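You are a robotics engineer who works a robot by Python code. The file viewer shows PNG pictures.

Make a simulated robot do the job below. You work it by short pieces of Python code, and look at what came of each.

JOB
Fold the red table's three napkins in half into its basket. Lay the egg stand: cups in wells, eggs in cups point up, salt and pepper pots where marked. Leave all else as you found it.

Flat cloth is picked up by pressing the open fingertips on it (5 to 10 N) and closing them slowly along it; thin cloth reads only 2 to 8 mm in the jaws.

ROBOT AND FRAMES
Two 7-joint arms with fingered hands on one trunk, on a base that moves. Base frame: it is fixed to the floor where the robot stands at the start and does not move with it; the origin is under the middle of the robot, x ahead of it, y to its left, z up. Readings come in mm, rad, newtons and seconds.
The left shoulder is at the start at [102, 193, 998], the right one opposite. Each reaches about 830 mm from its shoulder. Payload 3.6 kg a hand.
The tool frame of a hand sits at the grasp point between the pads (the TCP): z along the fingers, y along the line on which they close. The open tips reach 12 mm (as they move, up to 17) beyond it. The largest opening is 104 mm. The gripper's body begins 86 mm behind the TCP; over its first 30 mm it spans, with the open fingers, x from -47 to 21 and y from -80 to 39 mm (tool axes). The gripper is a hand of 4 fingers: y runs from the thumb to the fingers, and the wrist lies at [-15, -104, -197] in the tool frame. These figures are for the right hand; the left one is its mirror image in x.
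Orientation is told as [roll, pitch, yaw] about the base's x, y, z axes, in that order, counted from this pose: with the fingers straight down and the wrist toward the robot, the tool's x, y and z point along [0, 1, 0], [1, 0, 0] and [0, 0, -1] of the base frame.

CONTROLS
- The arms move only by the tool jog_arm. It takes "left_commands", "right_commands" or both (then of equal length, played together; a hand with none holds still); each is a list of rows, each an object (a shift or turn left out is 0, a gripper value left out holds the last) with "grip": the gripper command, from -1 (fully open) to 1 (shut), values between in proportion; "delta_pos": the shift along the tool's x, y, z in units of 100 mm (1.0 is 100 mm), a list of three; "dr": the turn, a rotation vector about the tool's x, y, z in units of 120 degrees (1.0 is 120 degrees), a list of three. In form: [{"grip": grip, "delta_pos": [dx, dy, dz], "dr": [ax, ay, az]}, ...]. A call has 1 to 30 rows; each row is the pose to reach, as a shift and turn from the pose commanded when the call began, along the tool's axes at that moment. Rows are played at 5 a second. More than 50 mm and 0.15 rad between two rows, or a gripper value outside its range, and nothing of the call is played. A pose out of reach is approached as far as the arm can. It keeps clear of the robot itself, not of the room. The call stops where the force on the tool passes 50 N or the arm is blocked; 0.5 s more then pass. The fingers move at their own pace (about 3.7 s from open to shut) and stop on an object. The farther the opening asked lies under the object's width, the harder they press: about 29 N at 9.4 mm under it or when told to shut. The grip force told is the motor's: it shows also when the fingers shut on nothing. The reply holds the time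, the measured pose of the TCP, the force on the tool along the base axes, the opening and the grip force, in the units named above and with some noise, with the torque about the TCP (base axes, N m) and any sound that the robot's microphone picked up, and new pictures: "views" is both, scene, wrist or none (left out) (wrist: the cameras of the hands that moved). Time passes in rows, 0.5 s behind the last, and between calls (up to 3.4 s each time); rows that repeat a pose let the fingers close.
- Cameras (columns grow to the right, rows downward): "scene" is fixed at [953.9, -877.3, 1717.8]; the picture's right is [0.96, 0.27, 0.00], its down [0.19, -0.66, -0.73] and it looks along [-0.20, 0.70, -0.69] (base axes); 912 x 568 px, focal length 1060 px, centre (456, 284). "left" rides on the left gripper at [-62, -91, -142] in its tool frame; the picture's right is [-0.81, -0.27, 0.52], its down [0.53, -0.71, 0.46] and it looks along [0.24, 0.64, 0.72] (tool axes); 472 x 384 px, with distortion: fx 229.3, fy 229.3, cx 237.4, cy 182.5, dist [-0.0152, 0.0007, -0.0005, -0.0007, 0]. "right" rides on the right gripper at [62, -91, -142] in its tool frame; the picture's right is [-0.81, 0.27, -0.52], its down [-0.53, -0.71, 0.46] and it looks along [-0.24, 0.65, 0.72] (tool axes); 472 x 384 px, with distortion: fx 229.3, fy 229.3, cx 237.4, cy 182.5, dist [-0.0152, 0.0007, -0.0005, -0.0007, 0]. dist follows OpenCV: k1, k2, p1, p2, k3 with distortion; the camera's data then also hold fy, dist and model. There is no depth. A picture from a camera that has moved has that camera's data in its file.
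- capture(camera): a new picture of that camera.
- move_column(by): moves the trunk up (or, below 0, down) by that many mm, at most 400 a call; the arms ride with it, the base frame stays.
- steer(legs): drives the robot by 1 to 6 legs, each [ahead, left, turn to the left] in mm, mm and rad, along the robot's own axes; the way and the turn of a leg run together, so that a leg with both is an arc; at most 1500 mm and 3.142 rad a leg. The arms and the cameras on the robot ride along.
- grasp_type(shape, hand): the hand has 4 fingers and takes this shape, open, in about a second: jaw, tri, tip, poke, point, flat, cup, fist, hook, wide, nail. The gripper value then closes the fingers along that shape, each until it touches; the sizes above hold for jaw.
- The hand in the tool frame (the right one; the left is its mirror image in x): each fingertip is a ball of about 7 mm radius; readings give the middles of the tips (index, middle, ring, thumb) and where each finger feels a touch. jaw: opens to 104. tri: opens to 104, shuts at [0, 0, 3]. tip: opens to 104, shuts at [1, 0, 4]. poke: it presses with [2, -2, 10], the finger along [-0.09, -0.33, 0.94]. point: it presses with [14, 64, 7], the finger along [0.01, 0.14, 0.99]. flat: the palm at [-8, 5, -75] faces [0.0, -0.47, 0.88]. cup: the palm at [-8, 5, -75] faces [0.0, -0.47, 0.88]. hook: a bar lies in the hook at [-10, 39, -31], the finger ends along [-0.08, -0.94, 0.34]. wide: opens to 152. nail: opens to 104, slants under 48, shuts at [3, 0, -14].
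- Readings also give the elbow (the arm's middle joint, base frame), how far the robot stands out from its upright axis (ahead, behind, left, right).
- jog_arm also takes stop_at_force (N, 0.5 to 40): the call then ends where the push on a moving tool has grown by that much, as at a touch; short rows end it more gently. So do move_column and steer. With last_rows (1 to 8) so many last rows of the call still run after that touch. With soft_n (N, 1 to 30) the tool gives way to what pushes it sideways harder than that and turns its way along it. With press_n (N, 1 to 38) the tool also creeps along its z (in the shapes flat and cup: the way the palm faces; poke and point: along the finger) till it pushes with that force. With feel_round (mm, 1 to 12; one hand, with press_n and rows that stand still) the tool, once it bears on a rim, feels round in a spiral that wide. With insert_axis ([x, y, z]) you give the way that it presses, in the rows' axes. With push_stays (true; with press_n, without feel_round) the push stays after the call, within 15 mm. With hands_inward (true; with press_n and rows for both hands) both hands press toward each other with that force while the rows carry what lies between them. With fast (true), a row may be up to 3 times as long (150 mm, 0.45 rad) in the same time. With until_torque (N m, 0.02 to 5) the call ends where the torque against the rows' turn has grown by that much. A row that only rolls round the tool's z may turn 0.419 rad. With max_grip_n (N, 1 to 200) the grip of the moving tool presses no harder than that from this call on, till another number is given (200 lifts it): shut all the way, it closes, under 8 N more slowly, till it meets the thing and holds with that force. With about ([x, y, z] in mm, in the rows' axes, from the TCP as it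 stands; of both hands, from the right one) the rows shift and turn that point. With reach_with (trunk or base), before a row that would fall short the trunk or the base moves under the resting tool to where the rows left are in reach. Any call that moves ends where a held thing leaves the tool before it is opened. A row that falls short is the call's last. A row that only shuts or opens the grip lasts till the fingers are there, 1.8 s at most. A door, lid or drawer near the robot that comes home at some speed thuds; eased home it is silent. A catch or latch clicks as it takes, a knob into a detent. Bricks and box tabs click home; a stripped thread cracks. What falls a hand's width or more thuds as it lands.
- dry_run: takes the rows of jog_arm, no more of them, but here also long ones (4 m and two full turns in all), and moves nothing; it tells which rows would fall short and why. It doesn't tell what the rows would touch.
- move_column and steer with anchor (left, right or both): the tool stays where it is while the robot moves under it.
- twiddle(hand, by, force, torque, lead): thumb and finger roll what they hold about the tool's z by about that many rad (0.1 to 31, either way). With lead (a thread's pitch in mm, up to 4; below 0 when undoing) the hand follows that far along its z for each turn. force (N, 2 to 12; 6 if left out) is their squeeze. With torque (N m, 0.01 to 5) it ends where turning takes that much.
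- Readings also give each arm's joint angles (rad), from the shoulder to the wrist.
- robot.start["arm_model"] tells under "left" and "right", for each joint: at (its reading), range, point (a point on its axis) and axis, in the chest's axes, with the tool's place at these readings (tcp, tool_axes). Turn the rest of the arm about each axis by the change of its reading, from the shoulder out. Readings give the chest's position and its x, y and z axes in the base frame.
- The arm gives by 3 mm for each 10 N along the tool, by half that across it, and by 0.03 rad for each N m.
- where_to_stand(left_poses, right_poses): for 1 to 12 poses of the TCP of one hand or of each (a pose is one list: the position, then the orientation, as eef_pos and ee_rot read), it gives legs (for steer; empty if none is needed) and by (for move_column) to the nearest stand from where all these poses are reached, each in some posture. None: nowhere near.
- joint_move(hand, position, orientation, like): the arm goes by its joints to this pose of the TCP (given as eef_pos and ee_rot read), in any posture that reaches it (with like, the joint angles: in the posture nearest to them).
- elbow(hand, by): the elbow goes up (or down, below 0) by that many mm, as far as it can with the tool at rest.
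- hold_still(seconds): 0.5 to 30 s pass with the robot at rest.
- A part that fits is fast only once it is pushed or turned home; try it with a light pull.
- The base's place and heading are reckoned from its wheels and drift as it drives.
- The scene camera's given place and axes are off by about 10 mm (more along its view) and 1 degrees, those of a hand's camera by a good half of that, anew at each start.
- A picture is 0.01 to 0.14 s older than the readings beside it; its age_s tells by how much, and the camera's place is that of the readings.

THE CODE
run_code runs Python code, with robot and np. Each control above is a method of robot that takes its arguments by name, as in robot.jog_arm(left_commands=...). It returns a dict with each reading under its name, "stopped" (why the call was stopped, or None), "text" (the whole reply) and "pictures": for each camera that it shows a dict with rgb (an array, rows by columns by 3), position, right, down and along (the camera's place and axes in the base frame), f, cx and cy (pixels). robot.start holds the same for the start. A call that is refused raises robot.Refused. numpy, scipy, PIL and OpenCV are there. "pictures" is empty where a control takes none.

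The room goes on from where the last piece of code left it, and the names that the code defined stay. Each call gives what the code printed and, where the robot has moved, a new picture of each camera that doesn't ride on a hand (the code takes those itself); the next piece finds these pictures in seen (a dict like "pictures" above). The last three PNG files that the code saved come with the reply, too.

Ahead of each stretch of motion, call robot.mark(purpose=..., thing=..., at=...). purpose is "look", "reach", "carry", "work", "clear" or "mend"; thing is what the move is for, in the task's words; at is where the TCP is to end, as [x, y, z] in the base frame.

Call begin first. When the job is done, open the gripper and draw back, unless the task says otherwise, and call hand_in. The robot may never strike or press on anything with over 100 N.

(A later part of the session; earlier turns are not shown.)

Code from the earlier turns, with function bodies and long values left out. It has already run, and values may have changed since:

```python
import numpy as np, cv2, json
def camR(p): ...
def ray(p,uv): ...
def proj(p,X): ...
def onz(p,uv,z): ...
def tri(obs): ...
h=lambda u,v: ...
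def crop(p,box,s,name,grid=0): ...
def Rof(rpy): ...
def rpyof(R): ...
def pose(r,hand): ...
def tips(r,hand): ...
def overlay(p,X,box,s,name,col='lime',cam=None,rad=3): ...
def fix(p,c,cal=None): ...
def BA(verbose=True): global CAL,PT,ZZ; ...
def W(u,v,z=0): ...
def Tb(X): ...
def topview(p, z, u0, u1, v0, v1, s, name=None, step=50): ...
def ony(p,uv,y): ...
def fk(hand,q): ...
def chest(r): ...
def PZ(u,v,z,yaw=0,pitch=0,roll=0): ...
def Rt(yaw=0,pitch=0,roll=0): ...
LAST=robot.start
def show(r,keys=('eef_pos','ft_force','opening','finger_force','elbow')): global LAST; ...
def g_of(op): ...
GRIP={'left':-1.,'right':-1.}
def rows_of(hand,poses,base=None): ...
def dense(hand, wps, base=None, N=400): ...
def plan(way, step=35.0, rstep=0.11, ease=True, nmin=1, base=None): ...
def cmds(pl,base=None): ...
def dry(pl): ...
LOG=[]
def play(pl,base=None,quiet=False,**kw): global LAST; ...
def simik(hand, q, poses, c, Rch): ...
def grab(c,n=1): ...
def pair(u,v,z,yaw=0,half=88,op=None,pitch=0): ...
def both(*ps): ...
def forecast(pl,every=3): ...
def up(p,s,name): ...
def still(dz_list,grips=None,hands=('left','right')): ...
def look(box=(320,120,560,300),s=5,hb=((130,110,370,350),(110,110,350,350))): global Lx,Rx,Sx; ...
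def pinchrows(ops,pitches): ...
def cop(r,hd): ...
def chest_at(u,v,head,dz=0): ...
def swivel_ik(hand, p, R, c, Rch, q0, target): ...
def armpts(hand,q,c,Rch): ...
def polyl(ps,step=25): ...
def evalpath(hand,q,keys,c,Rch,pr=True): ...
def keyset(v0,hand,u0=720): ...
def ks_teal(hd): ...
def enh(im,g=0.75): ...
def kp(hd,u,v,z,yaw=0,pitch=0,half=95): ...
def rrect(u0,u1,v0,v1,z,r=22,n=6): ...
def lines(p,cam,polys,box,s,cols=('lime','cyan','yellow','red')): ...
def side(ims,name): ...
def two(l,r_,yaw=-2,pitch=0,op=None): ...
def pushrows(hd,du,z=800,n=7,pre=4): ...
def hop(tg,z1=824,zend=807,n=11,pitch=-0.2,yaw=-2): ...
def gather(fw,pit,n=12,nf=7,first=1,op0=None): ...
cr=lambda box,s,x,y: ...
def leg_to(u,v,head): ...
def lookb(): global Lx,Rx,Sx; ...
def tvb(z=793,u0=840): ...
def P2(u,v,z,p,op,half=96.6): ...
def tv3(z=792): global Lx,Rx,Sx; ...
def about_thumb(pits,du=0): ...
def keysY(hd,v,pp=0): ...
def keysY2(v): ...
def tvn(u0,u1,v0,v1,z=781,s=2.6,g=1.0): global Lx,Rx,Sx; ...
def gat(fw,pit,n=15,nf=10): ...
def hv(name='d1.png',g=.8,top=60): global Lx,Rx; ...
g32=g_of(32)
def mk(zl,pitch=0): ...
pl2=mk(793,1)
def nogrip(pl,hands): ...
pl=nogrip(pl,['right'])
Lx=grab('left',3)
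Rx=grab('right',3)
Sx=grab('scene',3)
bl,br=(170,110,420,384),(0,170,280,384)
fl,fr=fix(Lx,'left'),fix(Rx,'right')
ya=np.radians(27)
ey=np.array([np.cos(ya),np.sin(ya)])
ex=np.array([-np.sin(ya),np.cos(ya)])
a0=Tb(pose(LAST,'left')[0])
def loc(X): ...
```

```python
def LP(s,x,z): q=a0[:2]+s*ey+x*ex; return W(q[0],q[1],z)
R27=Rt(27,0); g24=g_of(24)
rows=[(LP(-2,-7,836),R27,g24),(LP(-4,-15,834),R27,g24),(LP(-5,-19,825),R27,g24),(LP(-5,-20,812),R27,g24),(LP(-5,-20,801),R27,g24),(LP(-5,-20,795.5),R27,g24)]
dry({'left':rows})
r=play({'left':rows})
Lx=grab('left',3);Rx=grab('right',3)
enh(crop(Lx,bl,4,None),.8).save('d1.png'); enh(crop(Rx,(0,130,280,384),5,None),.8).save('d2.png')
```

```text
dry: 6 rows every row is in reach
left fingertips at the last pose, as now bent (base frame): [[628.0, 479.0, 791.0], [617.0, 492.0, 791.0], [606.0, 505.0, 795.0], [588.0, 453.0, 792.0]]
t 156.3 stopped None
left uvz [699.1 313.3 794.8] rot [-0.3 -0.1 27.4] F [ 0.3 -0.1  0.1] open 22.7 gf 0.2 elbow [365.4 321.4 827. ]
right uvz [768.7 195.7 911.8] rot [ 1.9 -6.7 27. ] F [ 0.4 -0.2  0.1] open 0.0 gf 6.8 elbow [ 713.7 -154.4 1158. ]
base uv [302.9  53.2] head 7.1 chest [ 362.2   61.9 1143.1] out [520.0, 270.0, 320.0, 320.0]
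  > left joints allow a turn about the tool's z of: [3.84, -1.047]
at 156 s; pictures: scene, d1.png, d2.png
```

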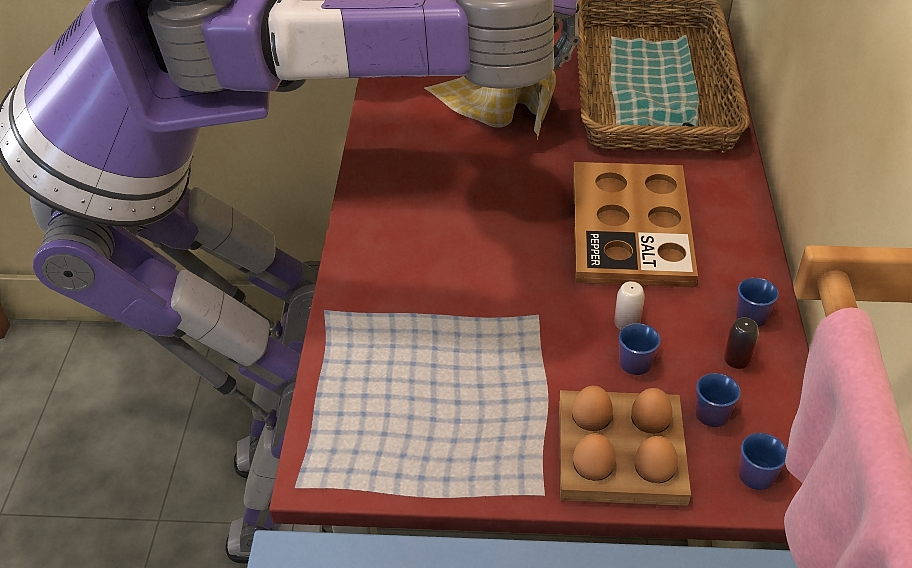

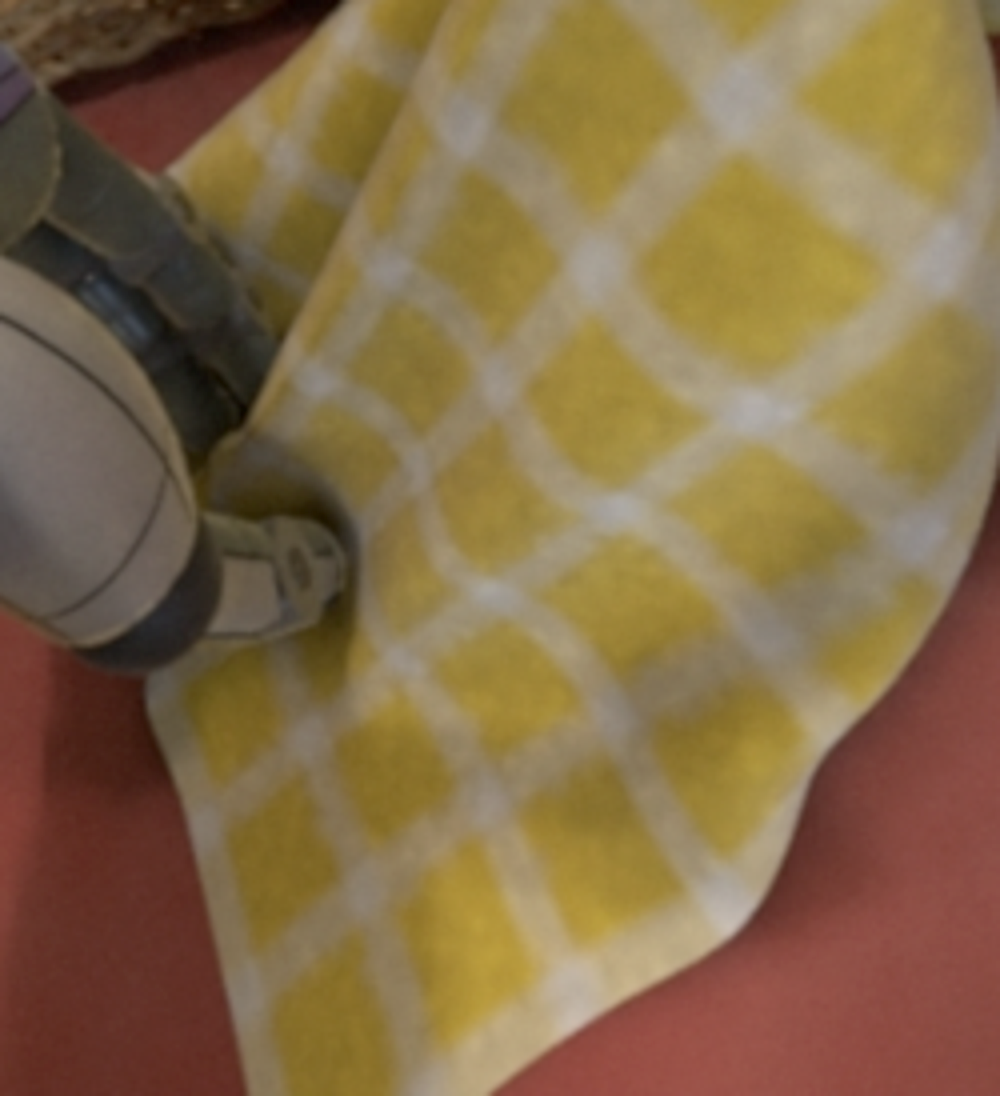

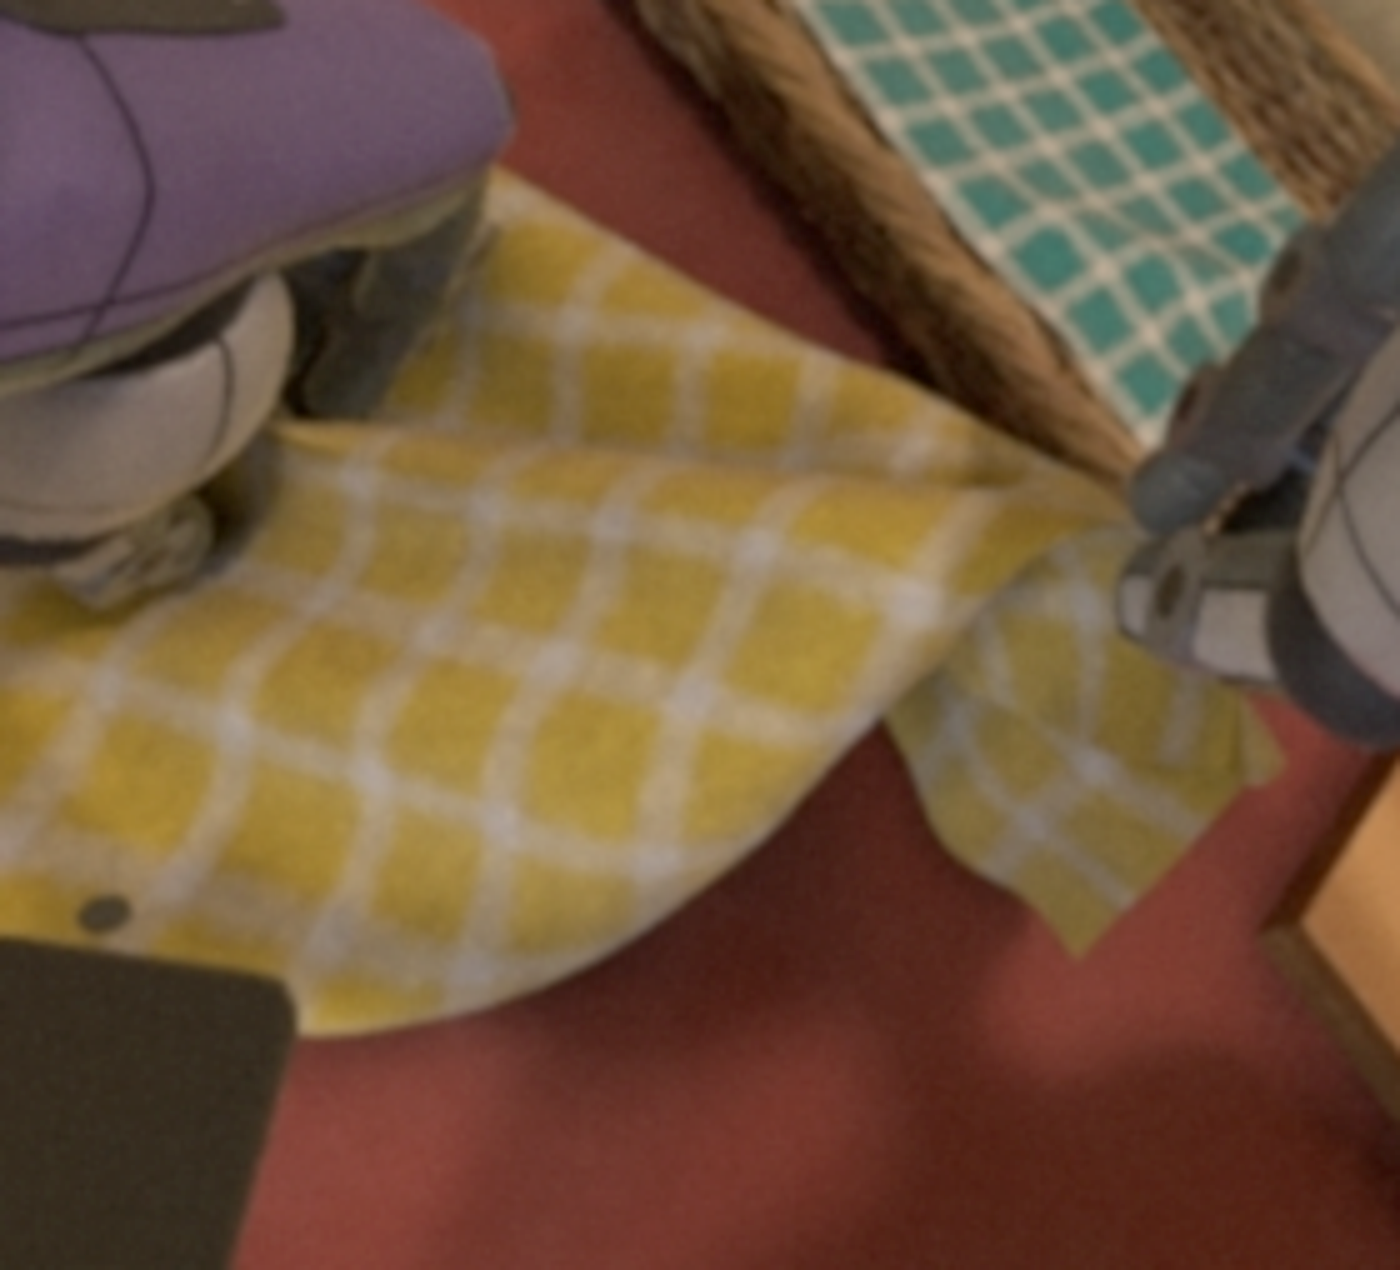

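```python
rows=[dict(grip=g24,delta_pos=[0,0,0.028],dr=[0.6/120,0,0])]*2+[dict(grip=1.,delta_pos=[0,-4*min(1,(i+1)/4)/100,0.028],dr=[0.6/120,0,0]) for i in range(9)]
r=robot.jog_arm(left_commands=rows,press_n=4,max_grip_n=7); LOG.append(r); GRIP.update(left=1.); show(r)
print(cop(r,'left'),r['left_fingertips'])
Lx=grab('left',3);Rx=grab('right',3)
enh(crop(Lx,bl,4,None),.7).save('d1.png'); enh(crop(Rx,(0,130,280,384),5,None),.8).save('d2.png')
```

```text
t 158.6 stopped None
left uvz [695.9 312.  792.1] rot [-0.2  0.3 27.4] F [-0.4 -0.2  5. ] open 1.6 gf 7.1 elbow [362.3 321.1 827. ]
right uvz [768.6 195.7 911.7] rot [ 1.9 -6.7 27. ] F [ 0.2 -0.4 -0.1] open 0.0 gf 7.3 elbow [ 713.9 -153.4 1158. ]
base uv [302.9  53.2] head 7.1 chest [ 361.9   61.8 1143.1] out [520.0, 270.0, 320.0, 320.0]
  > left joints allow a turn about the tool's z of: [3.84, -1.047]
-12.8 [[-5.9, 13.8, 3.7], [10.8, 7.5, 4.1], [27.9, 6.2, -0.5], [-0.9, -3.2, 2.5]]
at 159 s; pictures: scene, d1.png, d2.png
```

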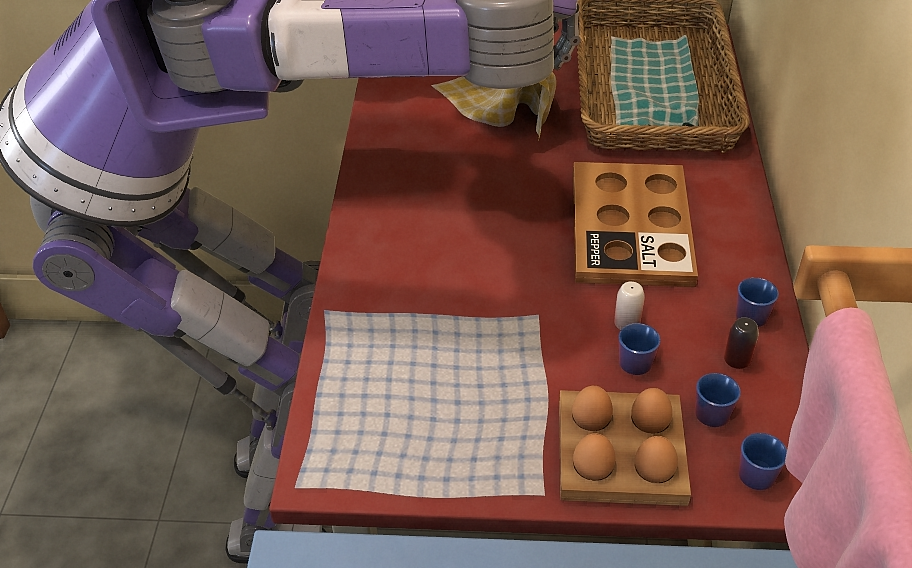

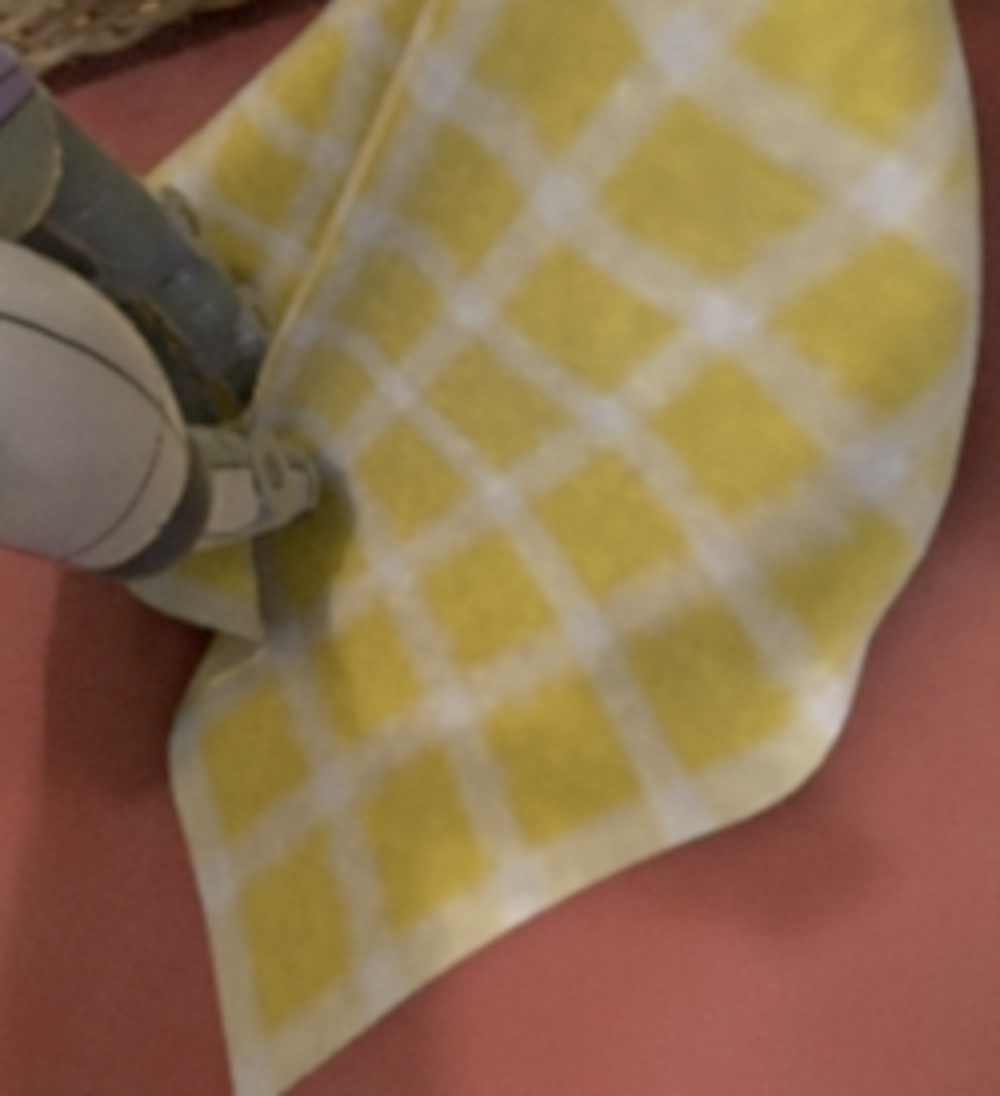

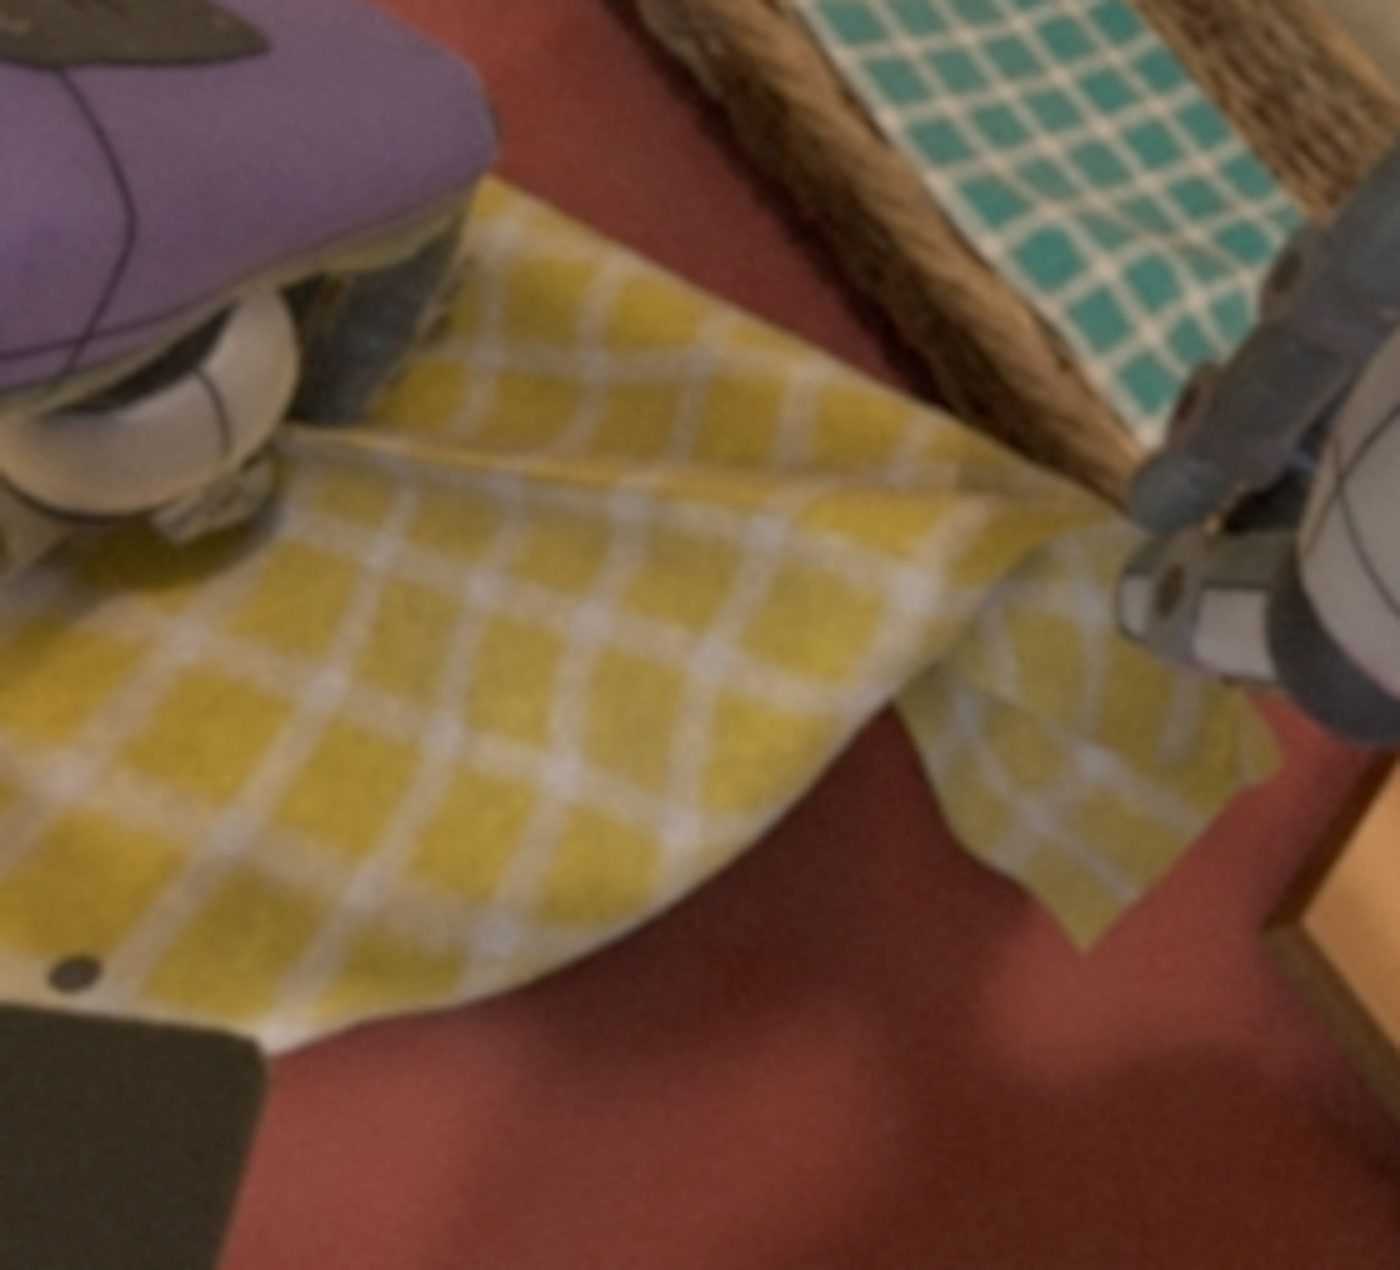

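```python
aL=Tb(pose(LAST,'left')[0]); aR=Tb(pose(LAST,'right')[0]); d=aL-aR; D0=np.linalg.norm(d); az0=np.degrees(np.arctan2(-d[0],d[1])); el0=np.degrees(np.arcsin(d[2]/D0)); print(D0,az0,el0)
wl,wr=[],[]
for s,sa in[(.15,.03),(.4,.25),(.7,.62),(1,1)]:
    pr=aR+(np.array([776,218,930])-aR)*sa; az=np.radians(az0*(1-sa)+2*sa); el=np.radians(el0*(1-s)); D=D0+(177-D0)*min(1,s*2)
    pl_=pr+D*np.array([-np.sin(az)*np.cos(el),np.cos(az)*np.cos(el),np.sin(el)])
    wl.append((W(*pl_),Rt(27*(1-sa),-11*s),None)); wr.append((W(*pr),Rt(27*(1-sa),-7-4*s),None)); print(pl_.round(),pr.round())
pl=nogrip(plan({'left':wl,'right':wr},step=18),['left','right']); dry(pl); forecast(pl,2)
```

```text
181.99939560339203 31.98935071022907 -41.08249902214844
[692. 323. 809.] [769. 196. 912.]
[703. 348. 842.] [770. 201. 916.]
[733. 378. 885.] [773. 210. 923.]
[770. 395. 930.] [776. 218. 930.]
dry: 12 rows every row is in reach
left fingertips at the last pose, as now bent (base frame): [[672.0, 561.0, 926.0], [663.0, 577.0, 925.0], [656.0, 592.0, 929.0], [655.0, 562.0, 924.0]]
right fingertips at the last pose, as now bent (base frame): [[700.0, 398.0, 927.0], [704.0, 383.0, 926.0], [710.0, 368.0, 930.0], [688.0, 391.0, 924.0]]
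left elbow [[360, 325, 827], [366, 345, 833], [381, 367, 841], [400, 387, 852], [422, 404, 865], [442, 416, 878], [445, 418, 881]] err 0.2 q [0.84, 0.49, 0.19, 2.23, 0.61, -1.7, 0.08]
right elbow [[714, -153, 1158], [715, -143, 1158], [715, -127, 1158], [714, -109, 1158], [713, -90, 1158], [711, -74, 1158], [710, -72, 1157]] err 0.2 q [2.2, 0.04, -1.75, 1.86, -2.3, 1.71, -1.18]
at 159 s; pictures: scene
```

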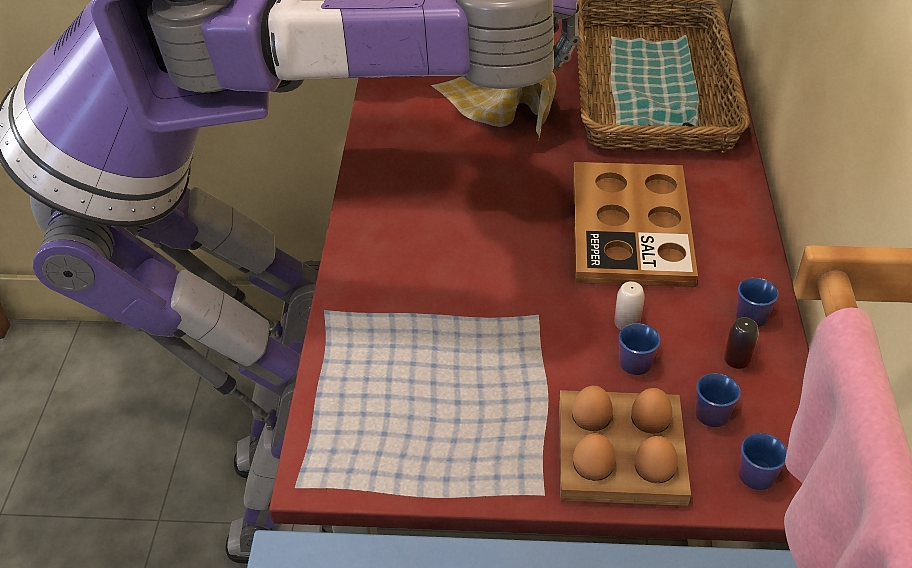

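```python
robot.mark(purpose="carry",thing="yellow napkin",at=W(770,395,930).tolist())
r=play(pl)
print(r['left_fingertips'],r['right_fingertips'])
hv(top=60); Sx=grab('scene',3); crop(Sx,(420,0,620,140),6,'d3.png')
```

```text
t 161.8 stopped None
left uvz [771.  394.1 927.6] rot [ -0.2 -11.1  -0.3] F [ 0.4  0.1 -0.2] open 1.4 gf 6.8 elbow [444.1 417.6 880. ]
right uvz [776.  217.8 929.3] rot [ -0.1 -11.    0. ] F [ 0.6 -0.6  0.7] open 0.0 gf 6.8 elbow [ 710.1  -71.2 1157. ]
base uv [302.9  53.2] head 7.1 chest [ 362.2   61.8 1143.1] out [550.0, 270.0, 410.0, 260.0]
  > left joints allow a turn about the tool's z of: [3.665, -0.698]
  > right joints allow a turn about the tool's z of: [1.396, -1.396]
[[-6.9, 13.1, 3.4], [10.8, 7.5, 4.1], [27.9, 6.2, -0.5], [-0.9, -3.2, 2.5]] [[4.8, -2.2, 1.3], [-11.2, -2.9, 2.4], [-27.2, 0.1, 0.1], [0.9, -16.0, 2.3]]
at 163 s; pictures: scene, d1.png, d3.png
```

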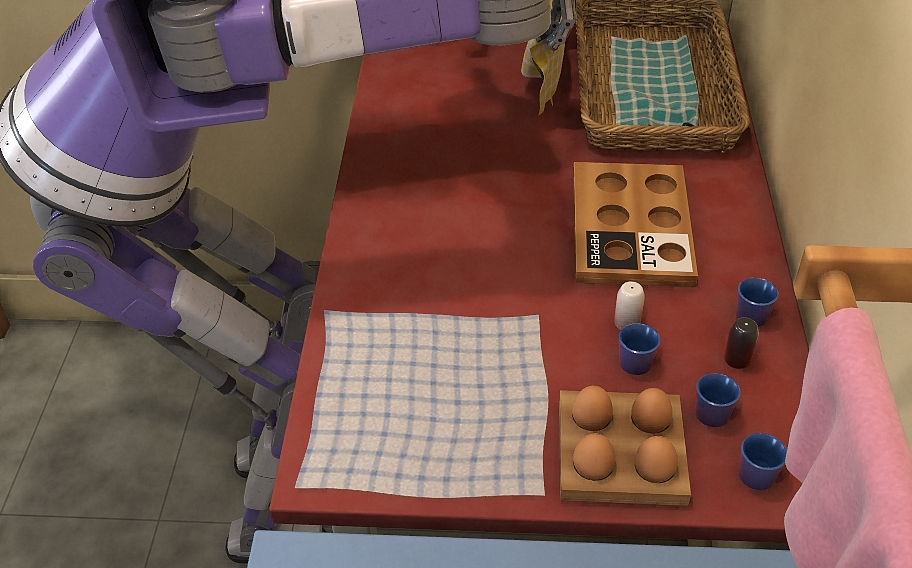

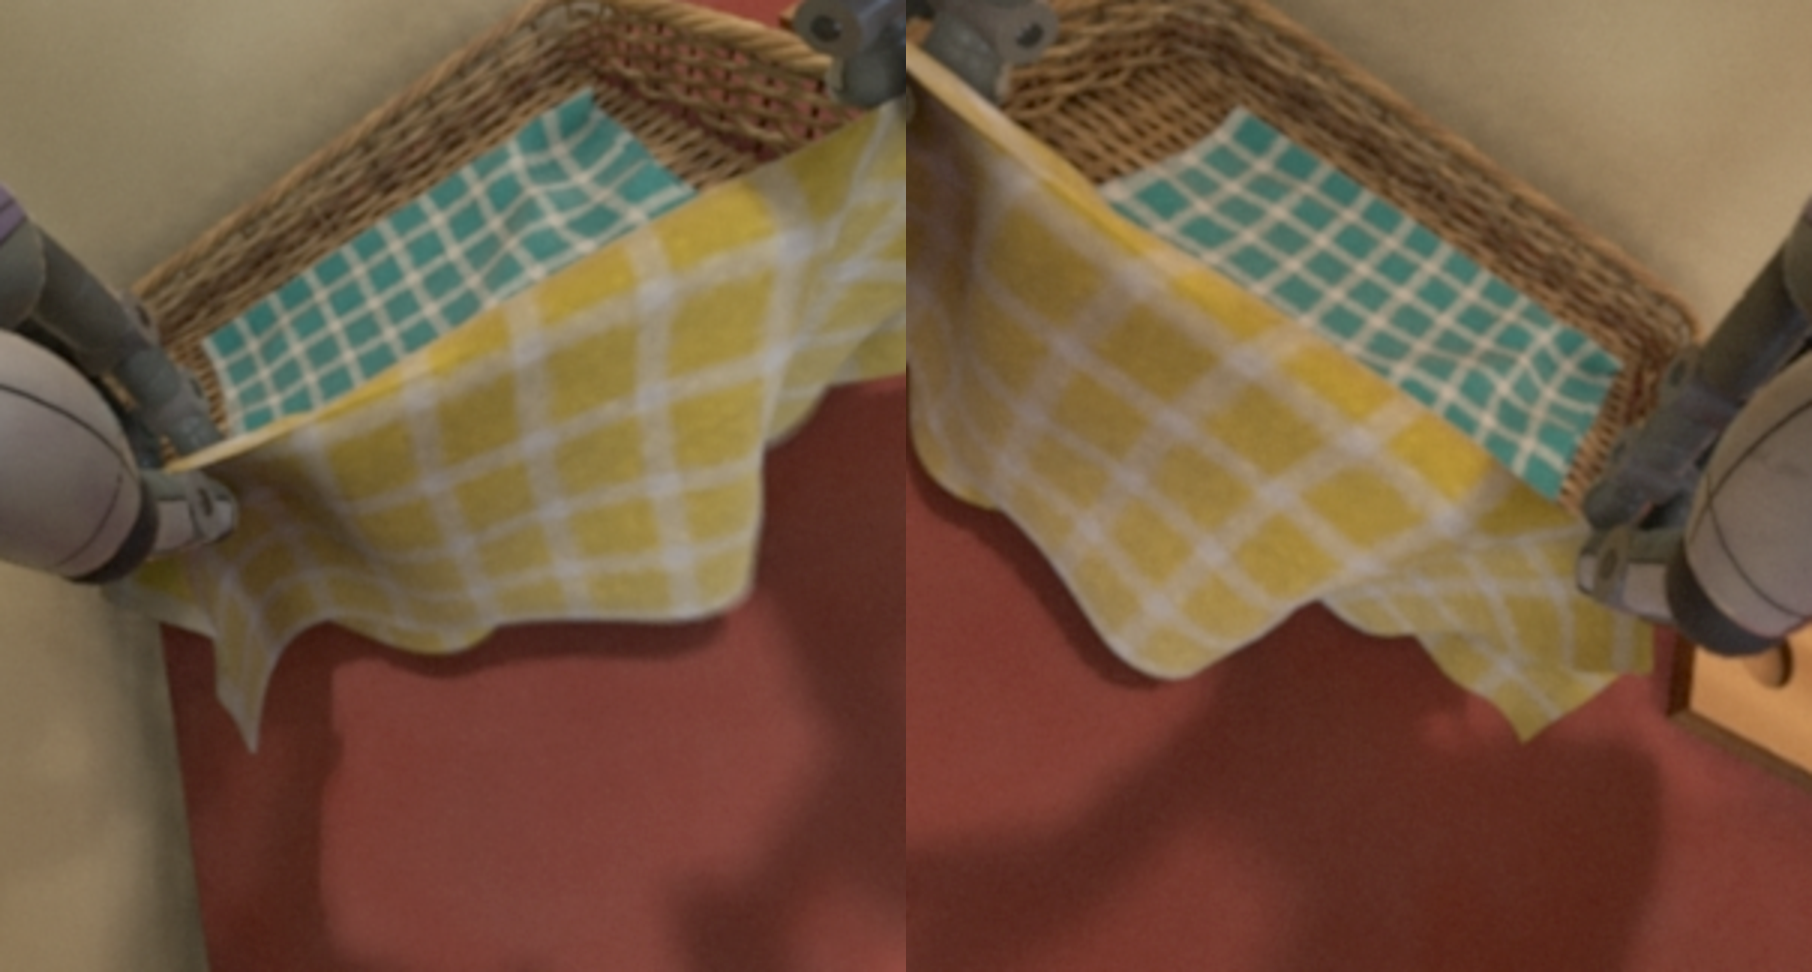

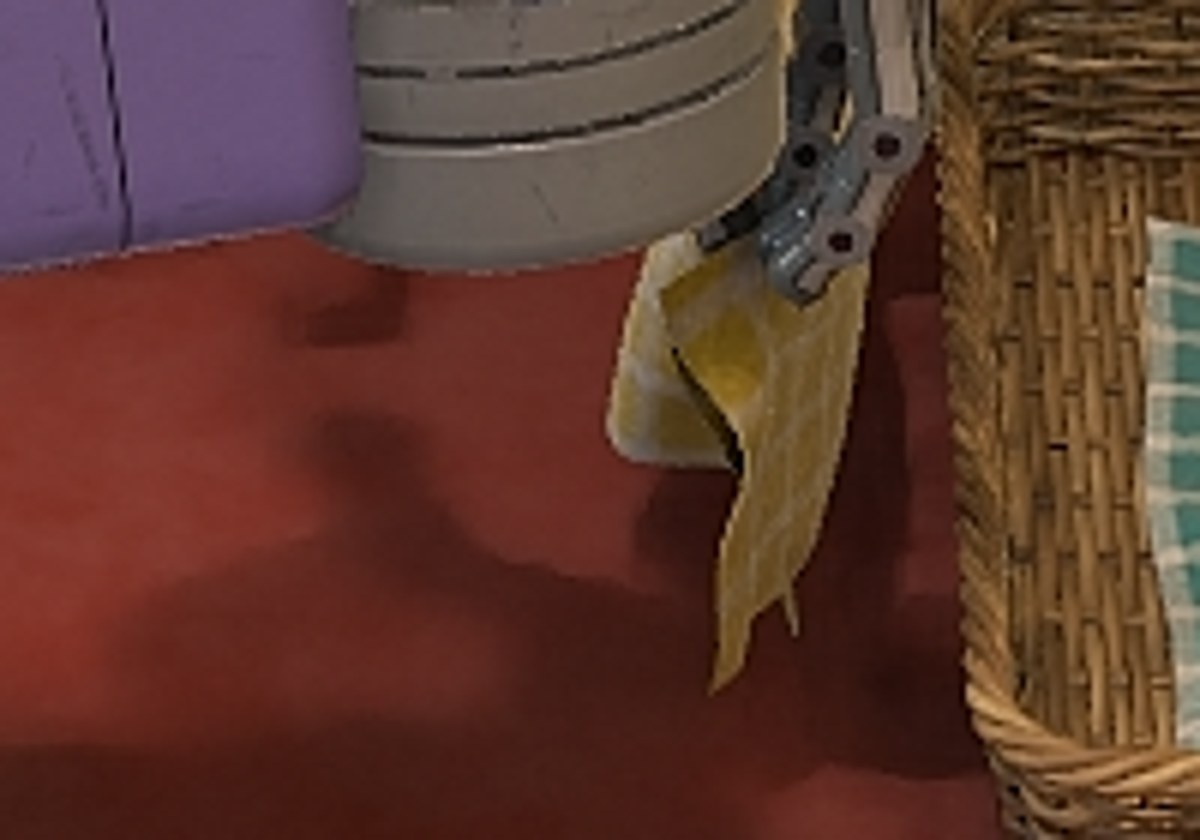

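```python
wl=[(W(*k[:3]),Rt(0,k[3]),None) for k in[(840,393,926,-7),(895,393,894,-2),(935,393,852,3),(957,393,829,6),(972,393,815,8)]]
wr=[(W(*k[:3]),Rt(0,k[3]),None) for k in[(852,218,930,-9),(912,218,898,-8),(956,218,854,-8),(980,218,830,-8),(996,218,816,-8.5)]]
pl=nogrip(plan({'left':wl,'right':wr},step=20),['left','right']); dry(pl); forecast(pl,3)
robot.mark(purpose="carry",thing="yellow napkin",at=W(972,393,815).tolist())
```

```text
dry: 15 rows every row is in reach
left fingertips at the last pose, as now bent (base frame): [[865.0, 607.0, 808.0], [856.0, 622.0, 809.0], [851.0, 638.0, 813.0], [849.0, 608.0, 811.0]]
right fingertips at the last pose, as now bent (base frame): [[914.0, 450.0, 814.0], [918.0, 435.0, 814.0], [924.0, 420.0, 817.0], [902.0, 443.0, 812.0]]
left elbow [[452, 418, 883], [499, 414, 904], [534, 403, 922], [562, 389, 939], [596, 370, 969], [613, 361, 988]] err 0.2 q [1.52, 0.26, -0.23, 0.84, 0.41, -1.29, -0.13]
right elbow [[711, -75, 1157], [712, -83, 1155], [712, -77, 1140], [709, -61, 1114], [697, -31, 1084], [689, -15, 1073]] err 0.1 q [1.93, -0.16, -1.82, 0.71, -2.33, 0.97, -1.78]
at 163 s; pictures: scene
```

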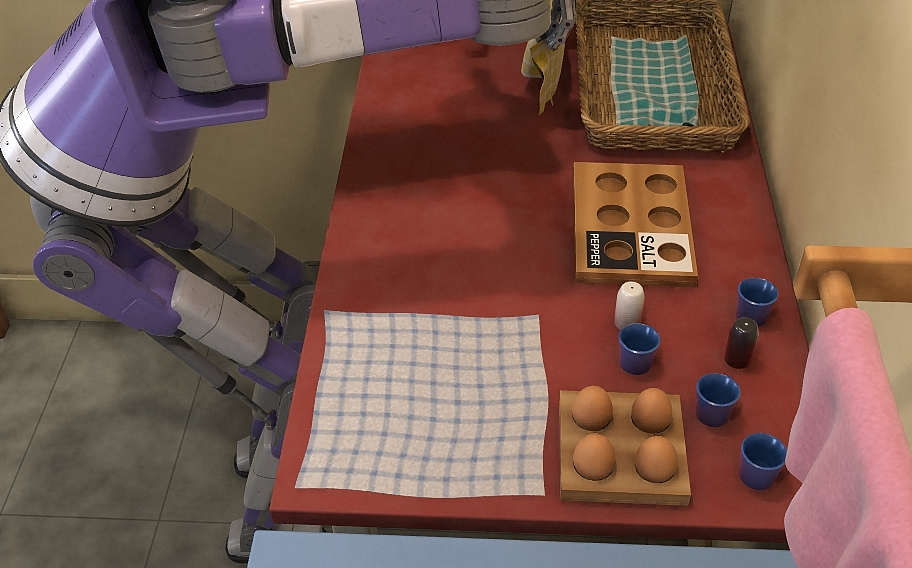

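```python
r=play(pl)
tv3(796); hv('c3.png',top=60)
```

```text
t 166.0 stopped None
left uvz [970.4 393.  814.3] rot [ 0.   8.4 -0.1] F [-0.4 -0.   0.1] open 1.4 gf 7.3 elbow [612.7 361.6 989. ]
right uvz [996.2 218.7 816.6] rot [-0.2 -8.7  0. ] F [ 0.3 -0.2  0.7] open 0.0 gf 6.9 elbow [ 686.5  -15.2 1062. ]
base uv [302.9  53.2] head 7.1 chest [ 362.1   61.8 1143.6] out [760.0, 270.0, 340.0, 260.0]
  > left joints allow a turn about the tool's z of: [0.349, -0.698]
  > right joints allow a turn about the tool's z of: [0.175, -0.698]
at 166 s; pictures: scene, c1.png, c2.png, c3.png
```

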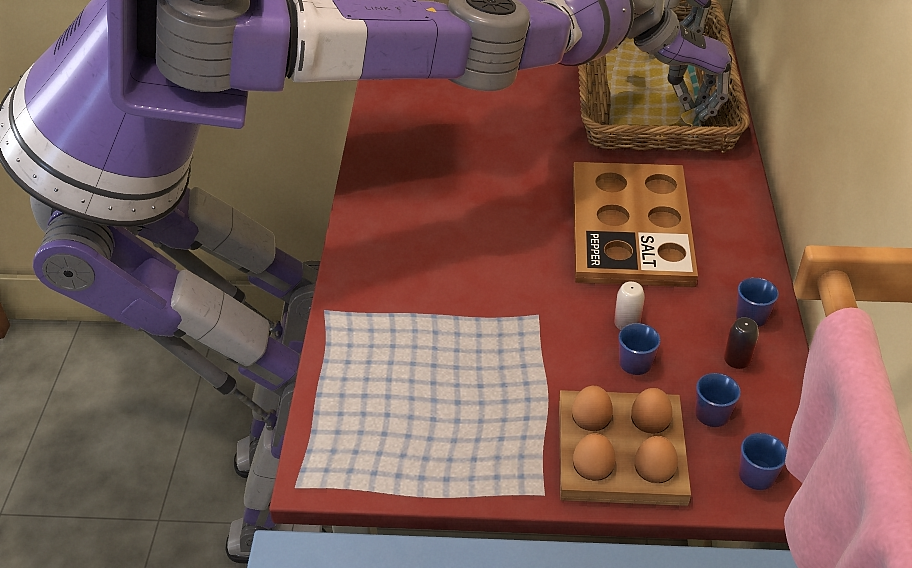

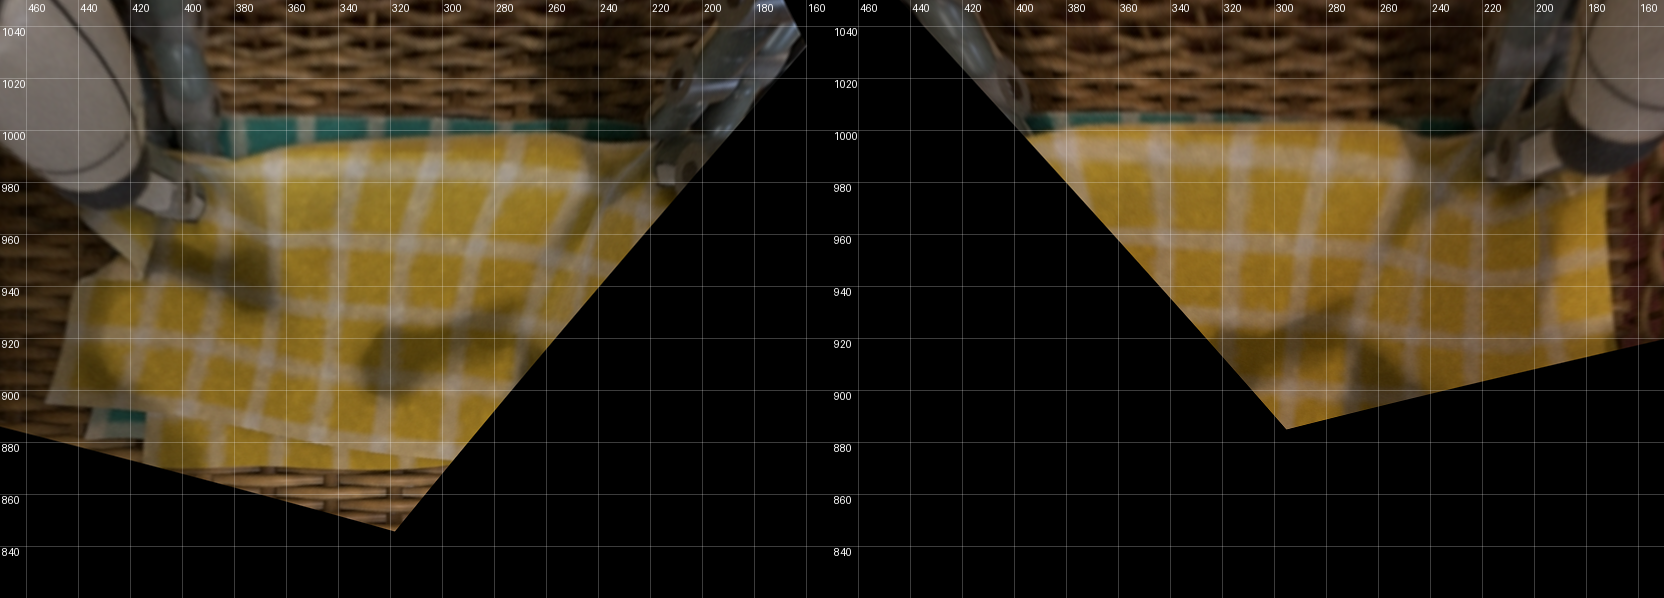

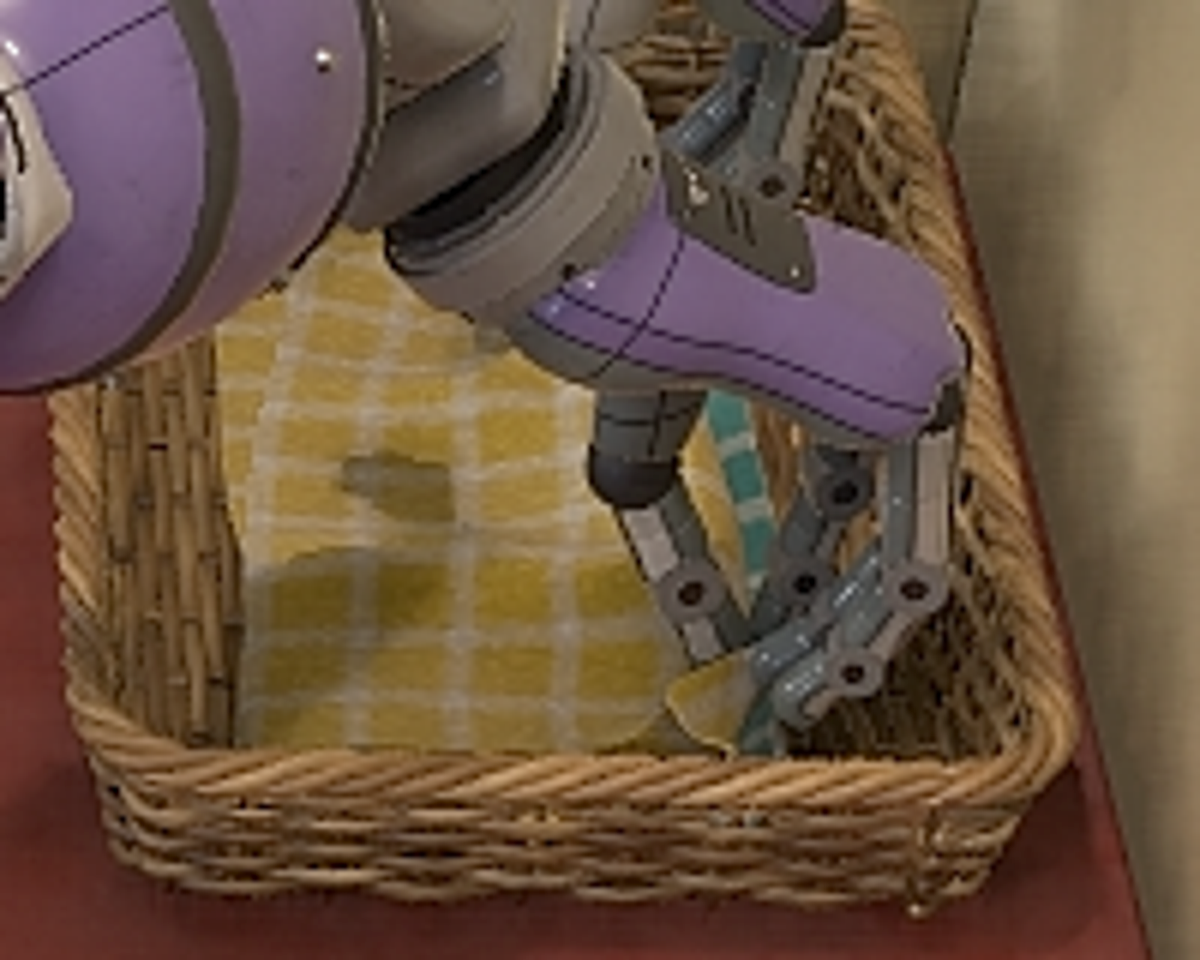

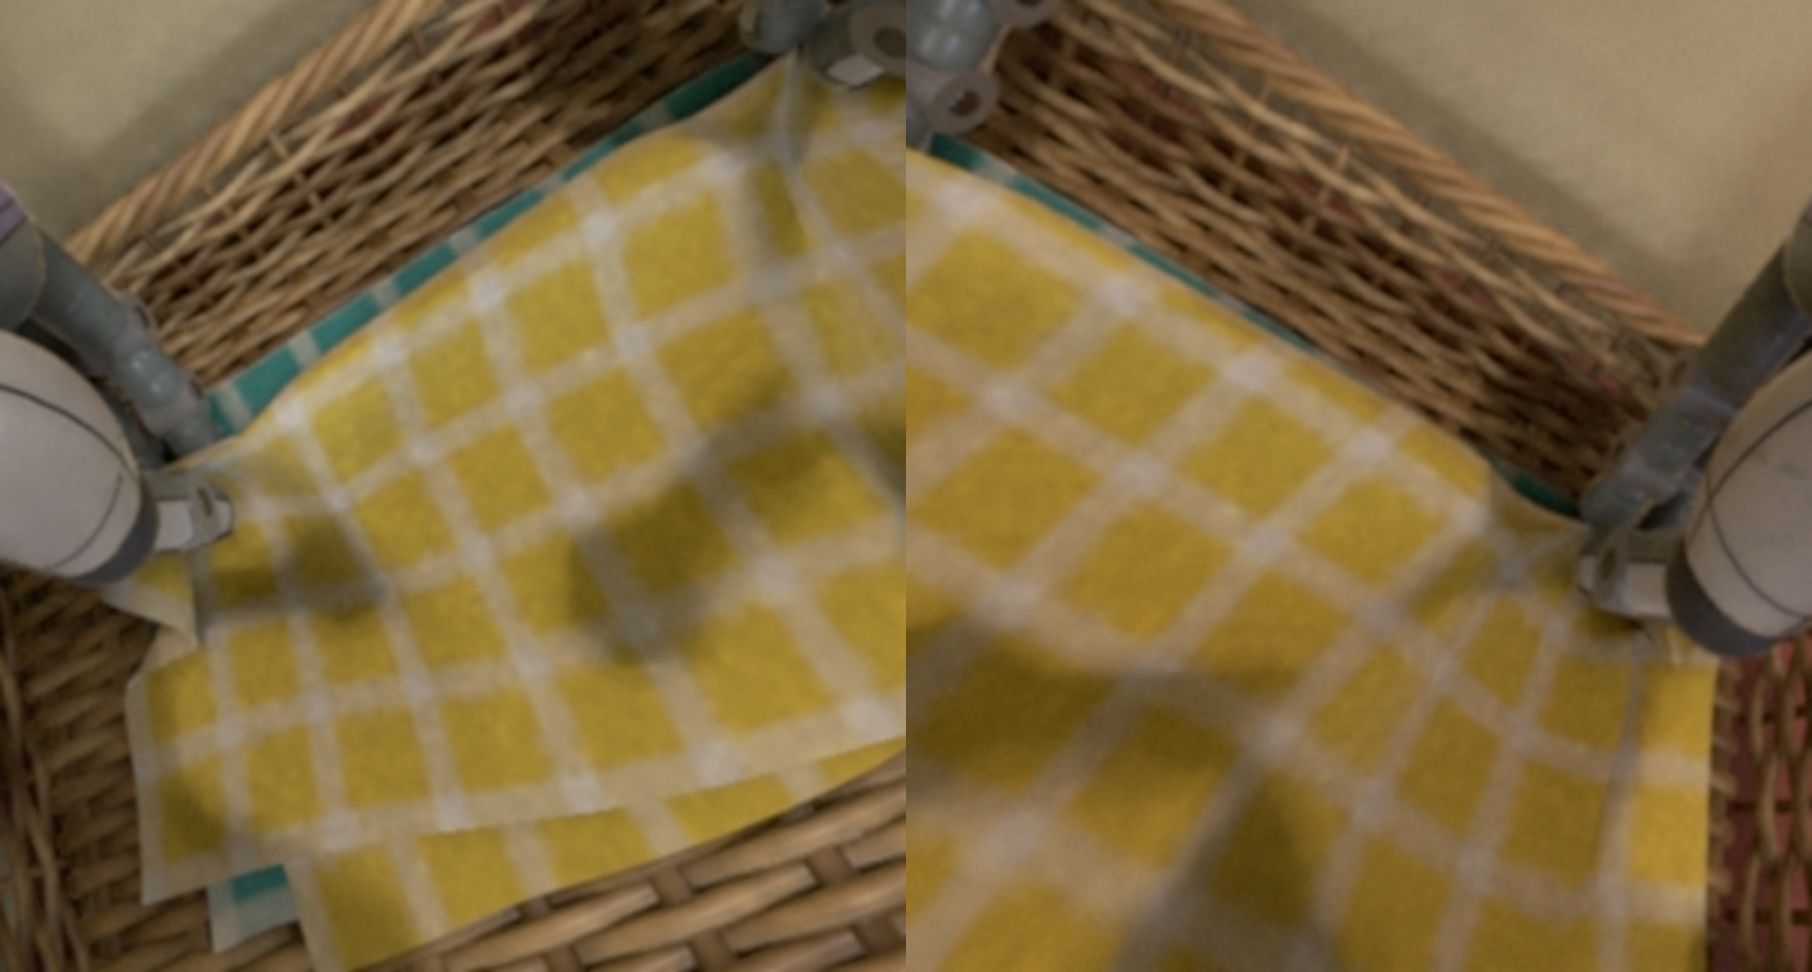

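```python
robot.mark(purpose="clear",thing="yellow napkin",at=W(925,400,880).tolist())
g30=g_of(30)
wl=[(W(*k[:3]),Rt(0,k[3]),g30) for k in[(973,393,815,7.5),(976,393,815,6.5),(979,393,816,5),(981,393,819,3),(982,393,829,1),(980,394,846,-1),(970,396,864,-3),(950,398,877,-4),(932,400,881,-4),(925,400,881,-4)]]
wr=[(W(*k[:3]),Rt(0,k[3]),g30) for k in[(997,218,817,-8.5),(997,218,817,-8.5),(997,218,818,-8.5),(997,218,821,-8.5),(996,218,831,-8.5),(992,217,848,-8),(980,215,865,-7),(957,213,877,-6),(935,211,881,-5),(925,210,881,-5)]]
pl={'left':wl,'right':wr}; dry(pl)
r=play(pl)
tv3(796); hv('c3.png',top=60)
```

```text
dry: 10 rows every row is in reach
left fingertips at the last pose, as now bent (base frame): [[820.0, 603.0, 878.0], [811.0, 618.0, 877.0], [805.0, 634.0, 881.0], [803.0, 604.0, 877.0]]
right fingertips at the last pose, as now bent (base frame): [[847.0, 425.0, 879.0], [850.0, 409.0, 879.0], [857.0, 394.0, 881.0], [835.0, 418.0, 878.0]]
t 168.5 stopped None
left uvz [925.6 400.9 881. ] rot [ 0.3 -4.1 -0. ] F [ 0.4  0.1 -0.2] open 28.9 gf 0.1 elbow [552.2 396.7 935. ]
right uvz [926.2 209.1 881.1] rot [ 0.1 -5.1 -0. ] F [ 0.4 -0.5  0.5] open 28.1 gf 0.0 elbow [ 710.6  -77.6 1102. ]
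base uv [302.9  53.2] head 7.1 chest [ 362.2   61.9 1143.6] out [720.0, 270.0, 370.0, 260.0]
  > left joints allow a turn about the tool's z of: [1.222, -0.873]
  > right joints allow a turn about the tool's z of: [0.873, -0.873]
at 169 s; pictures: scene, c1.png, c2.png, c3.png
```

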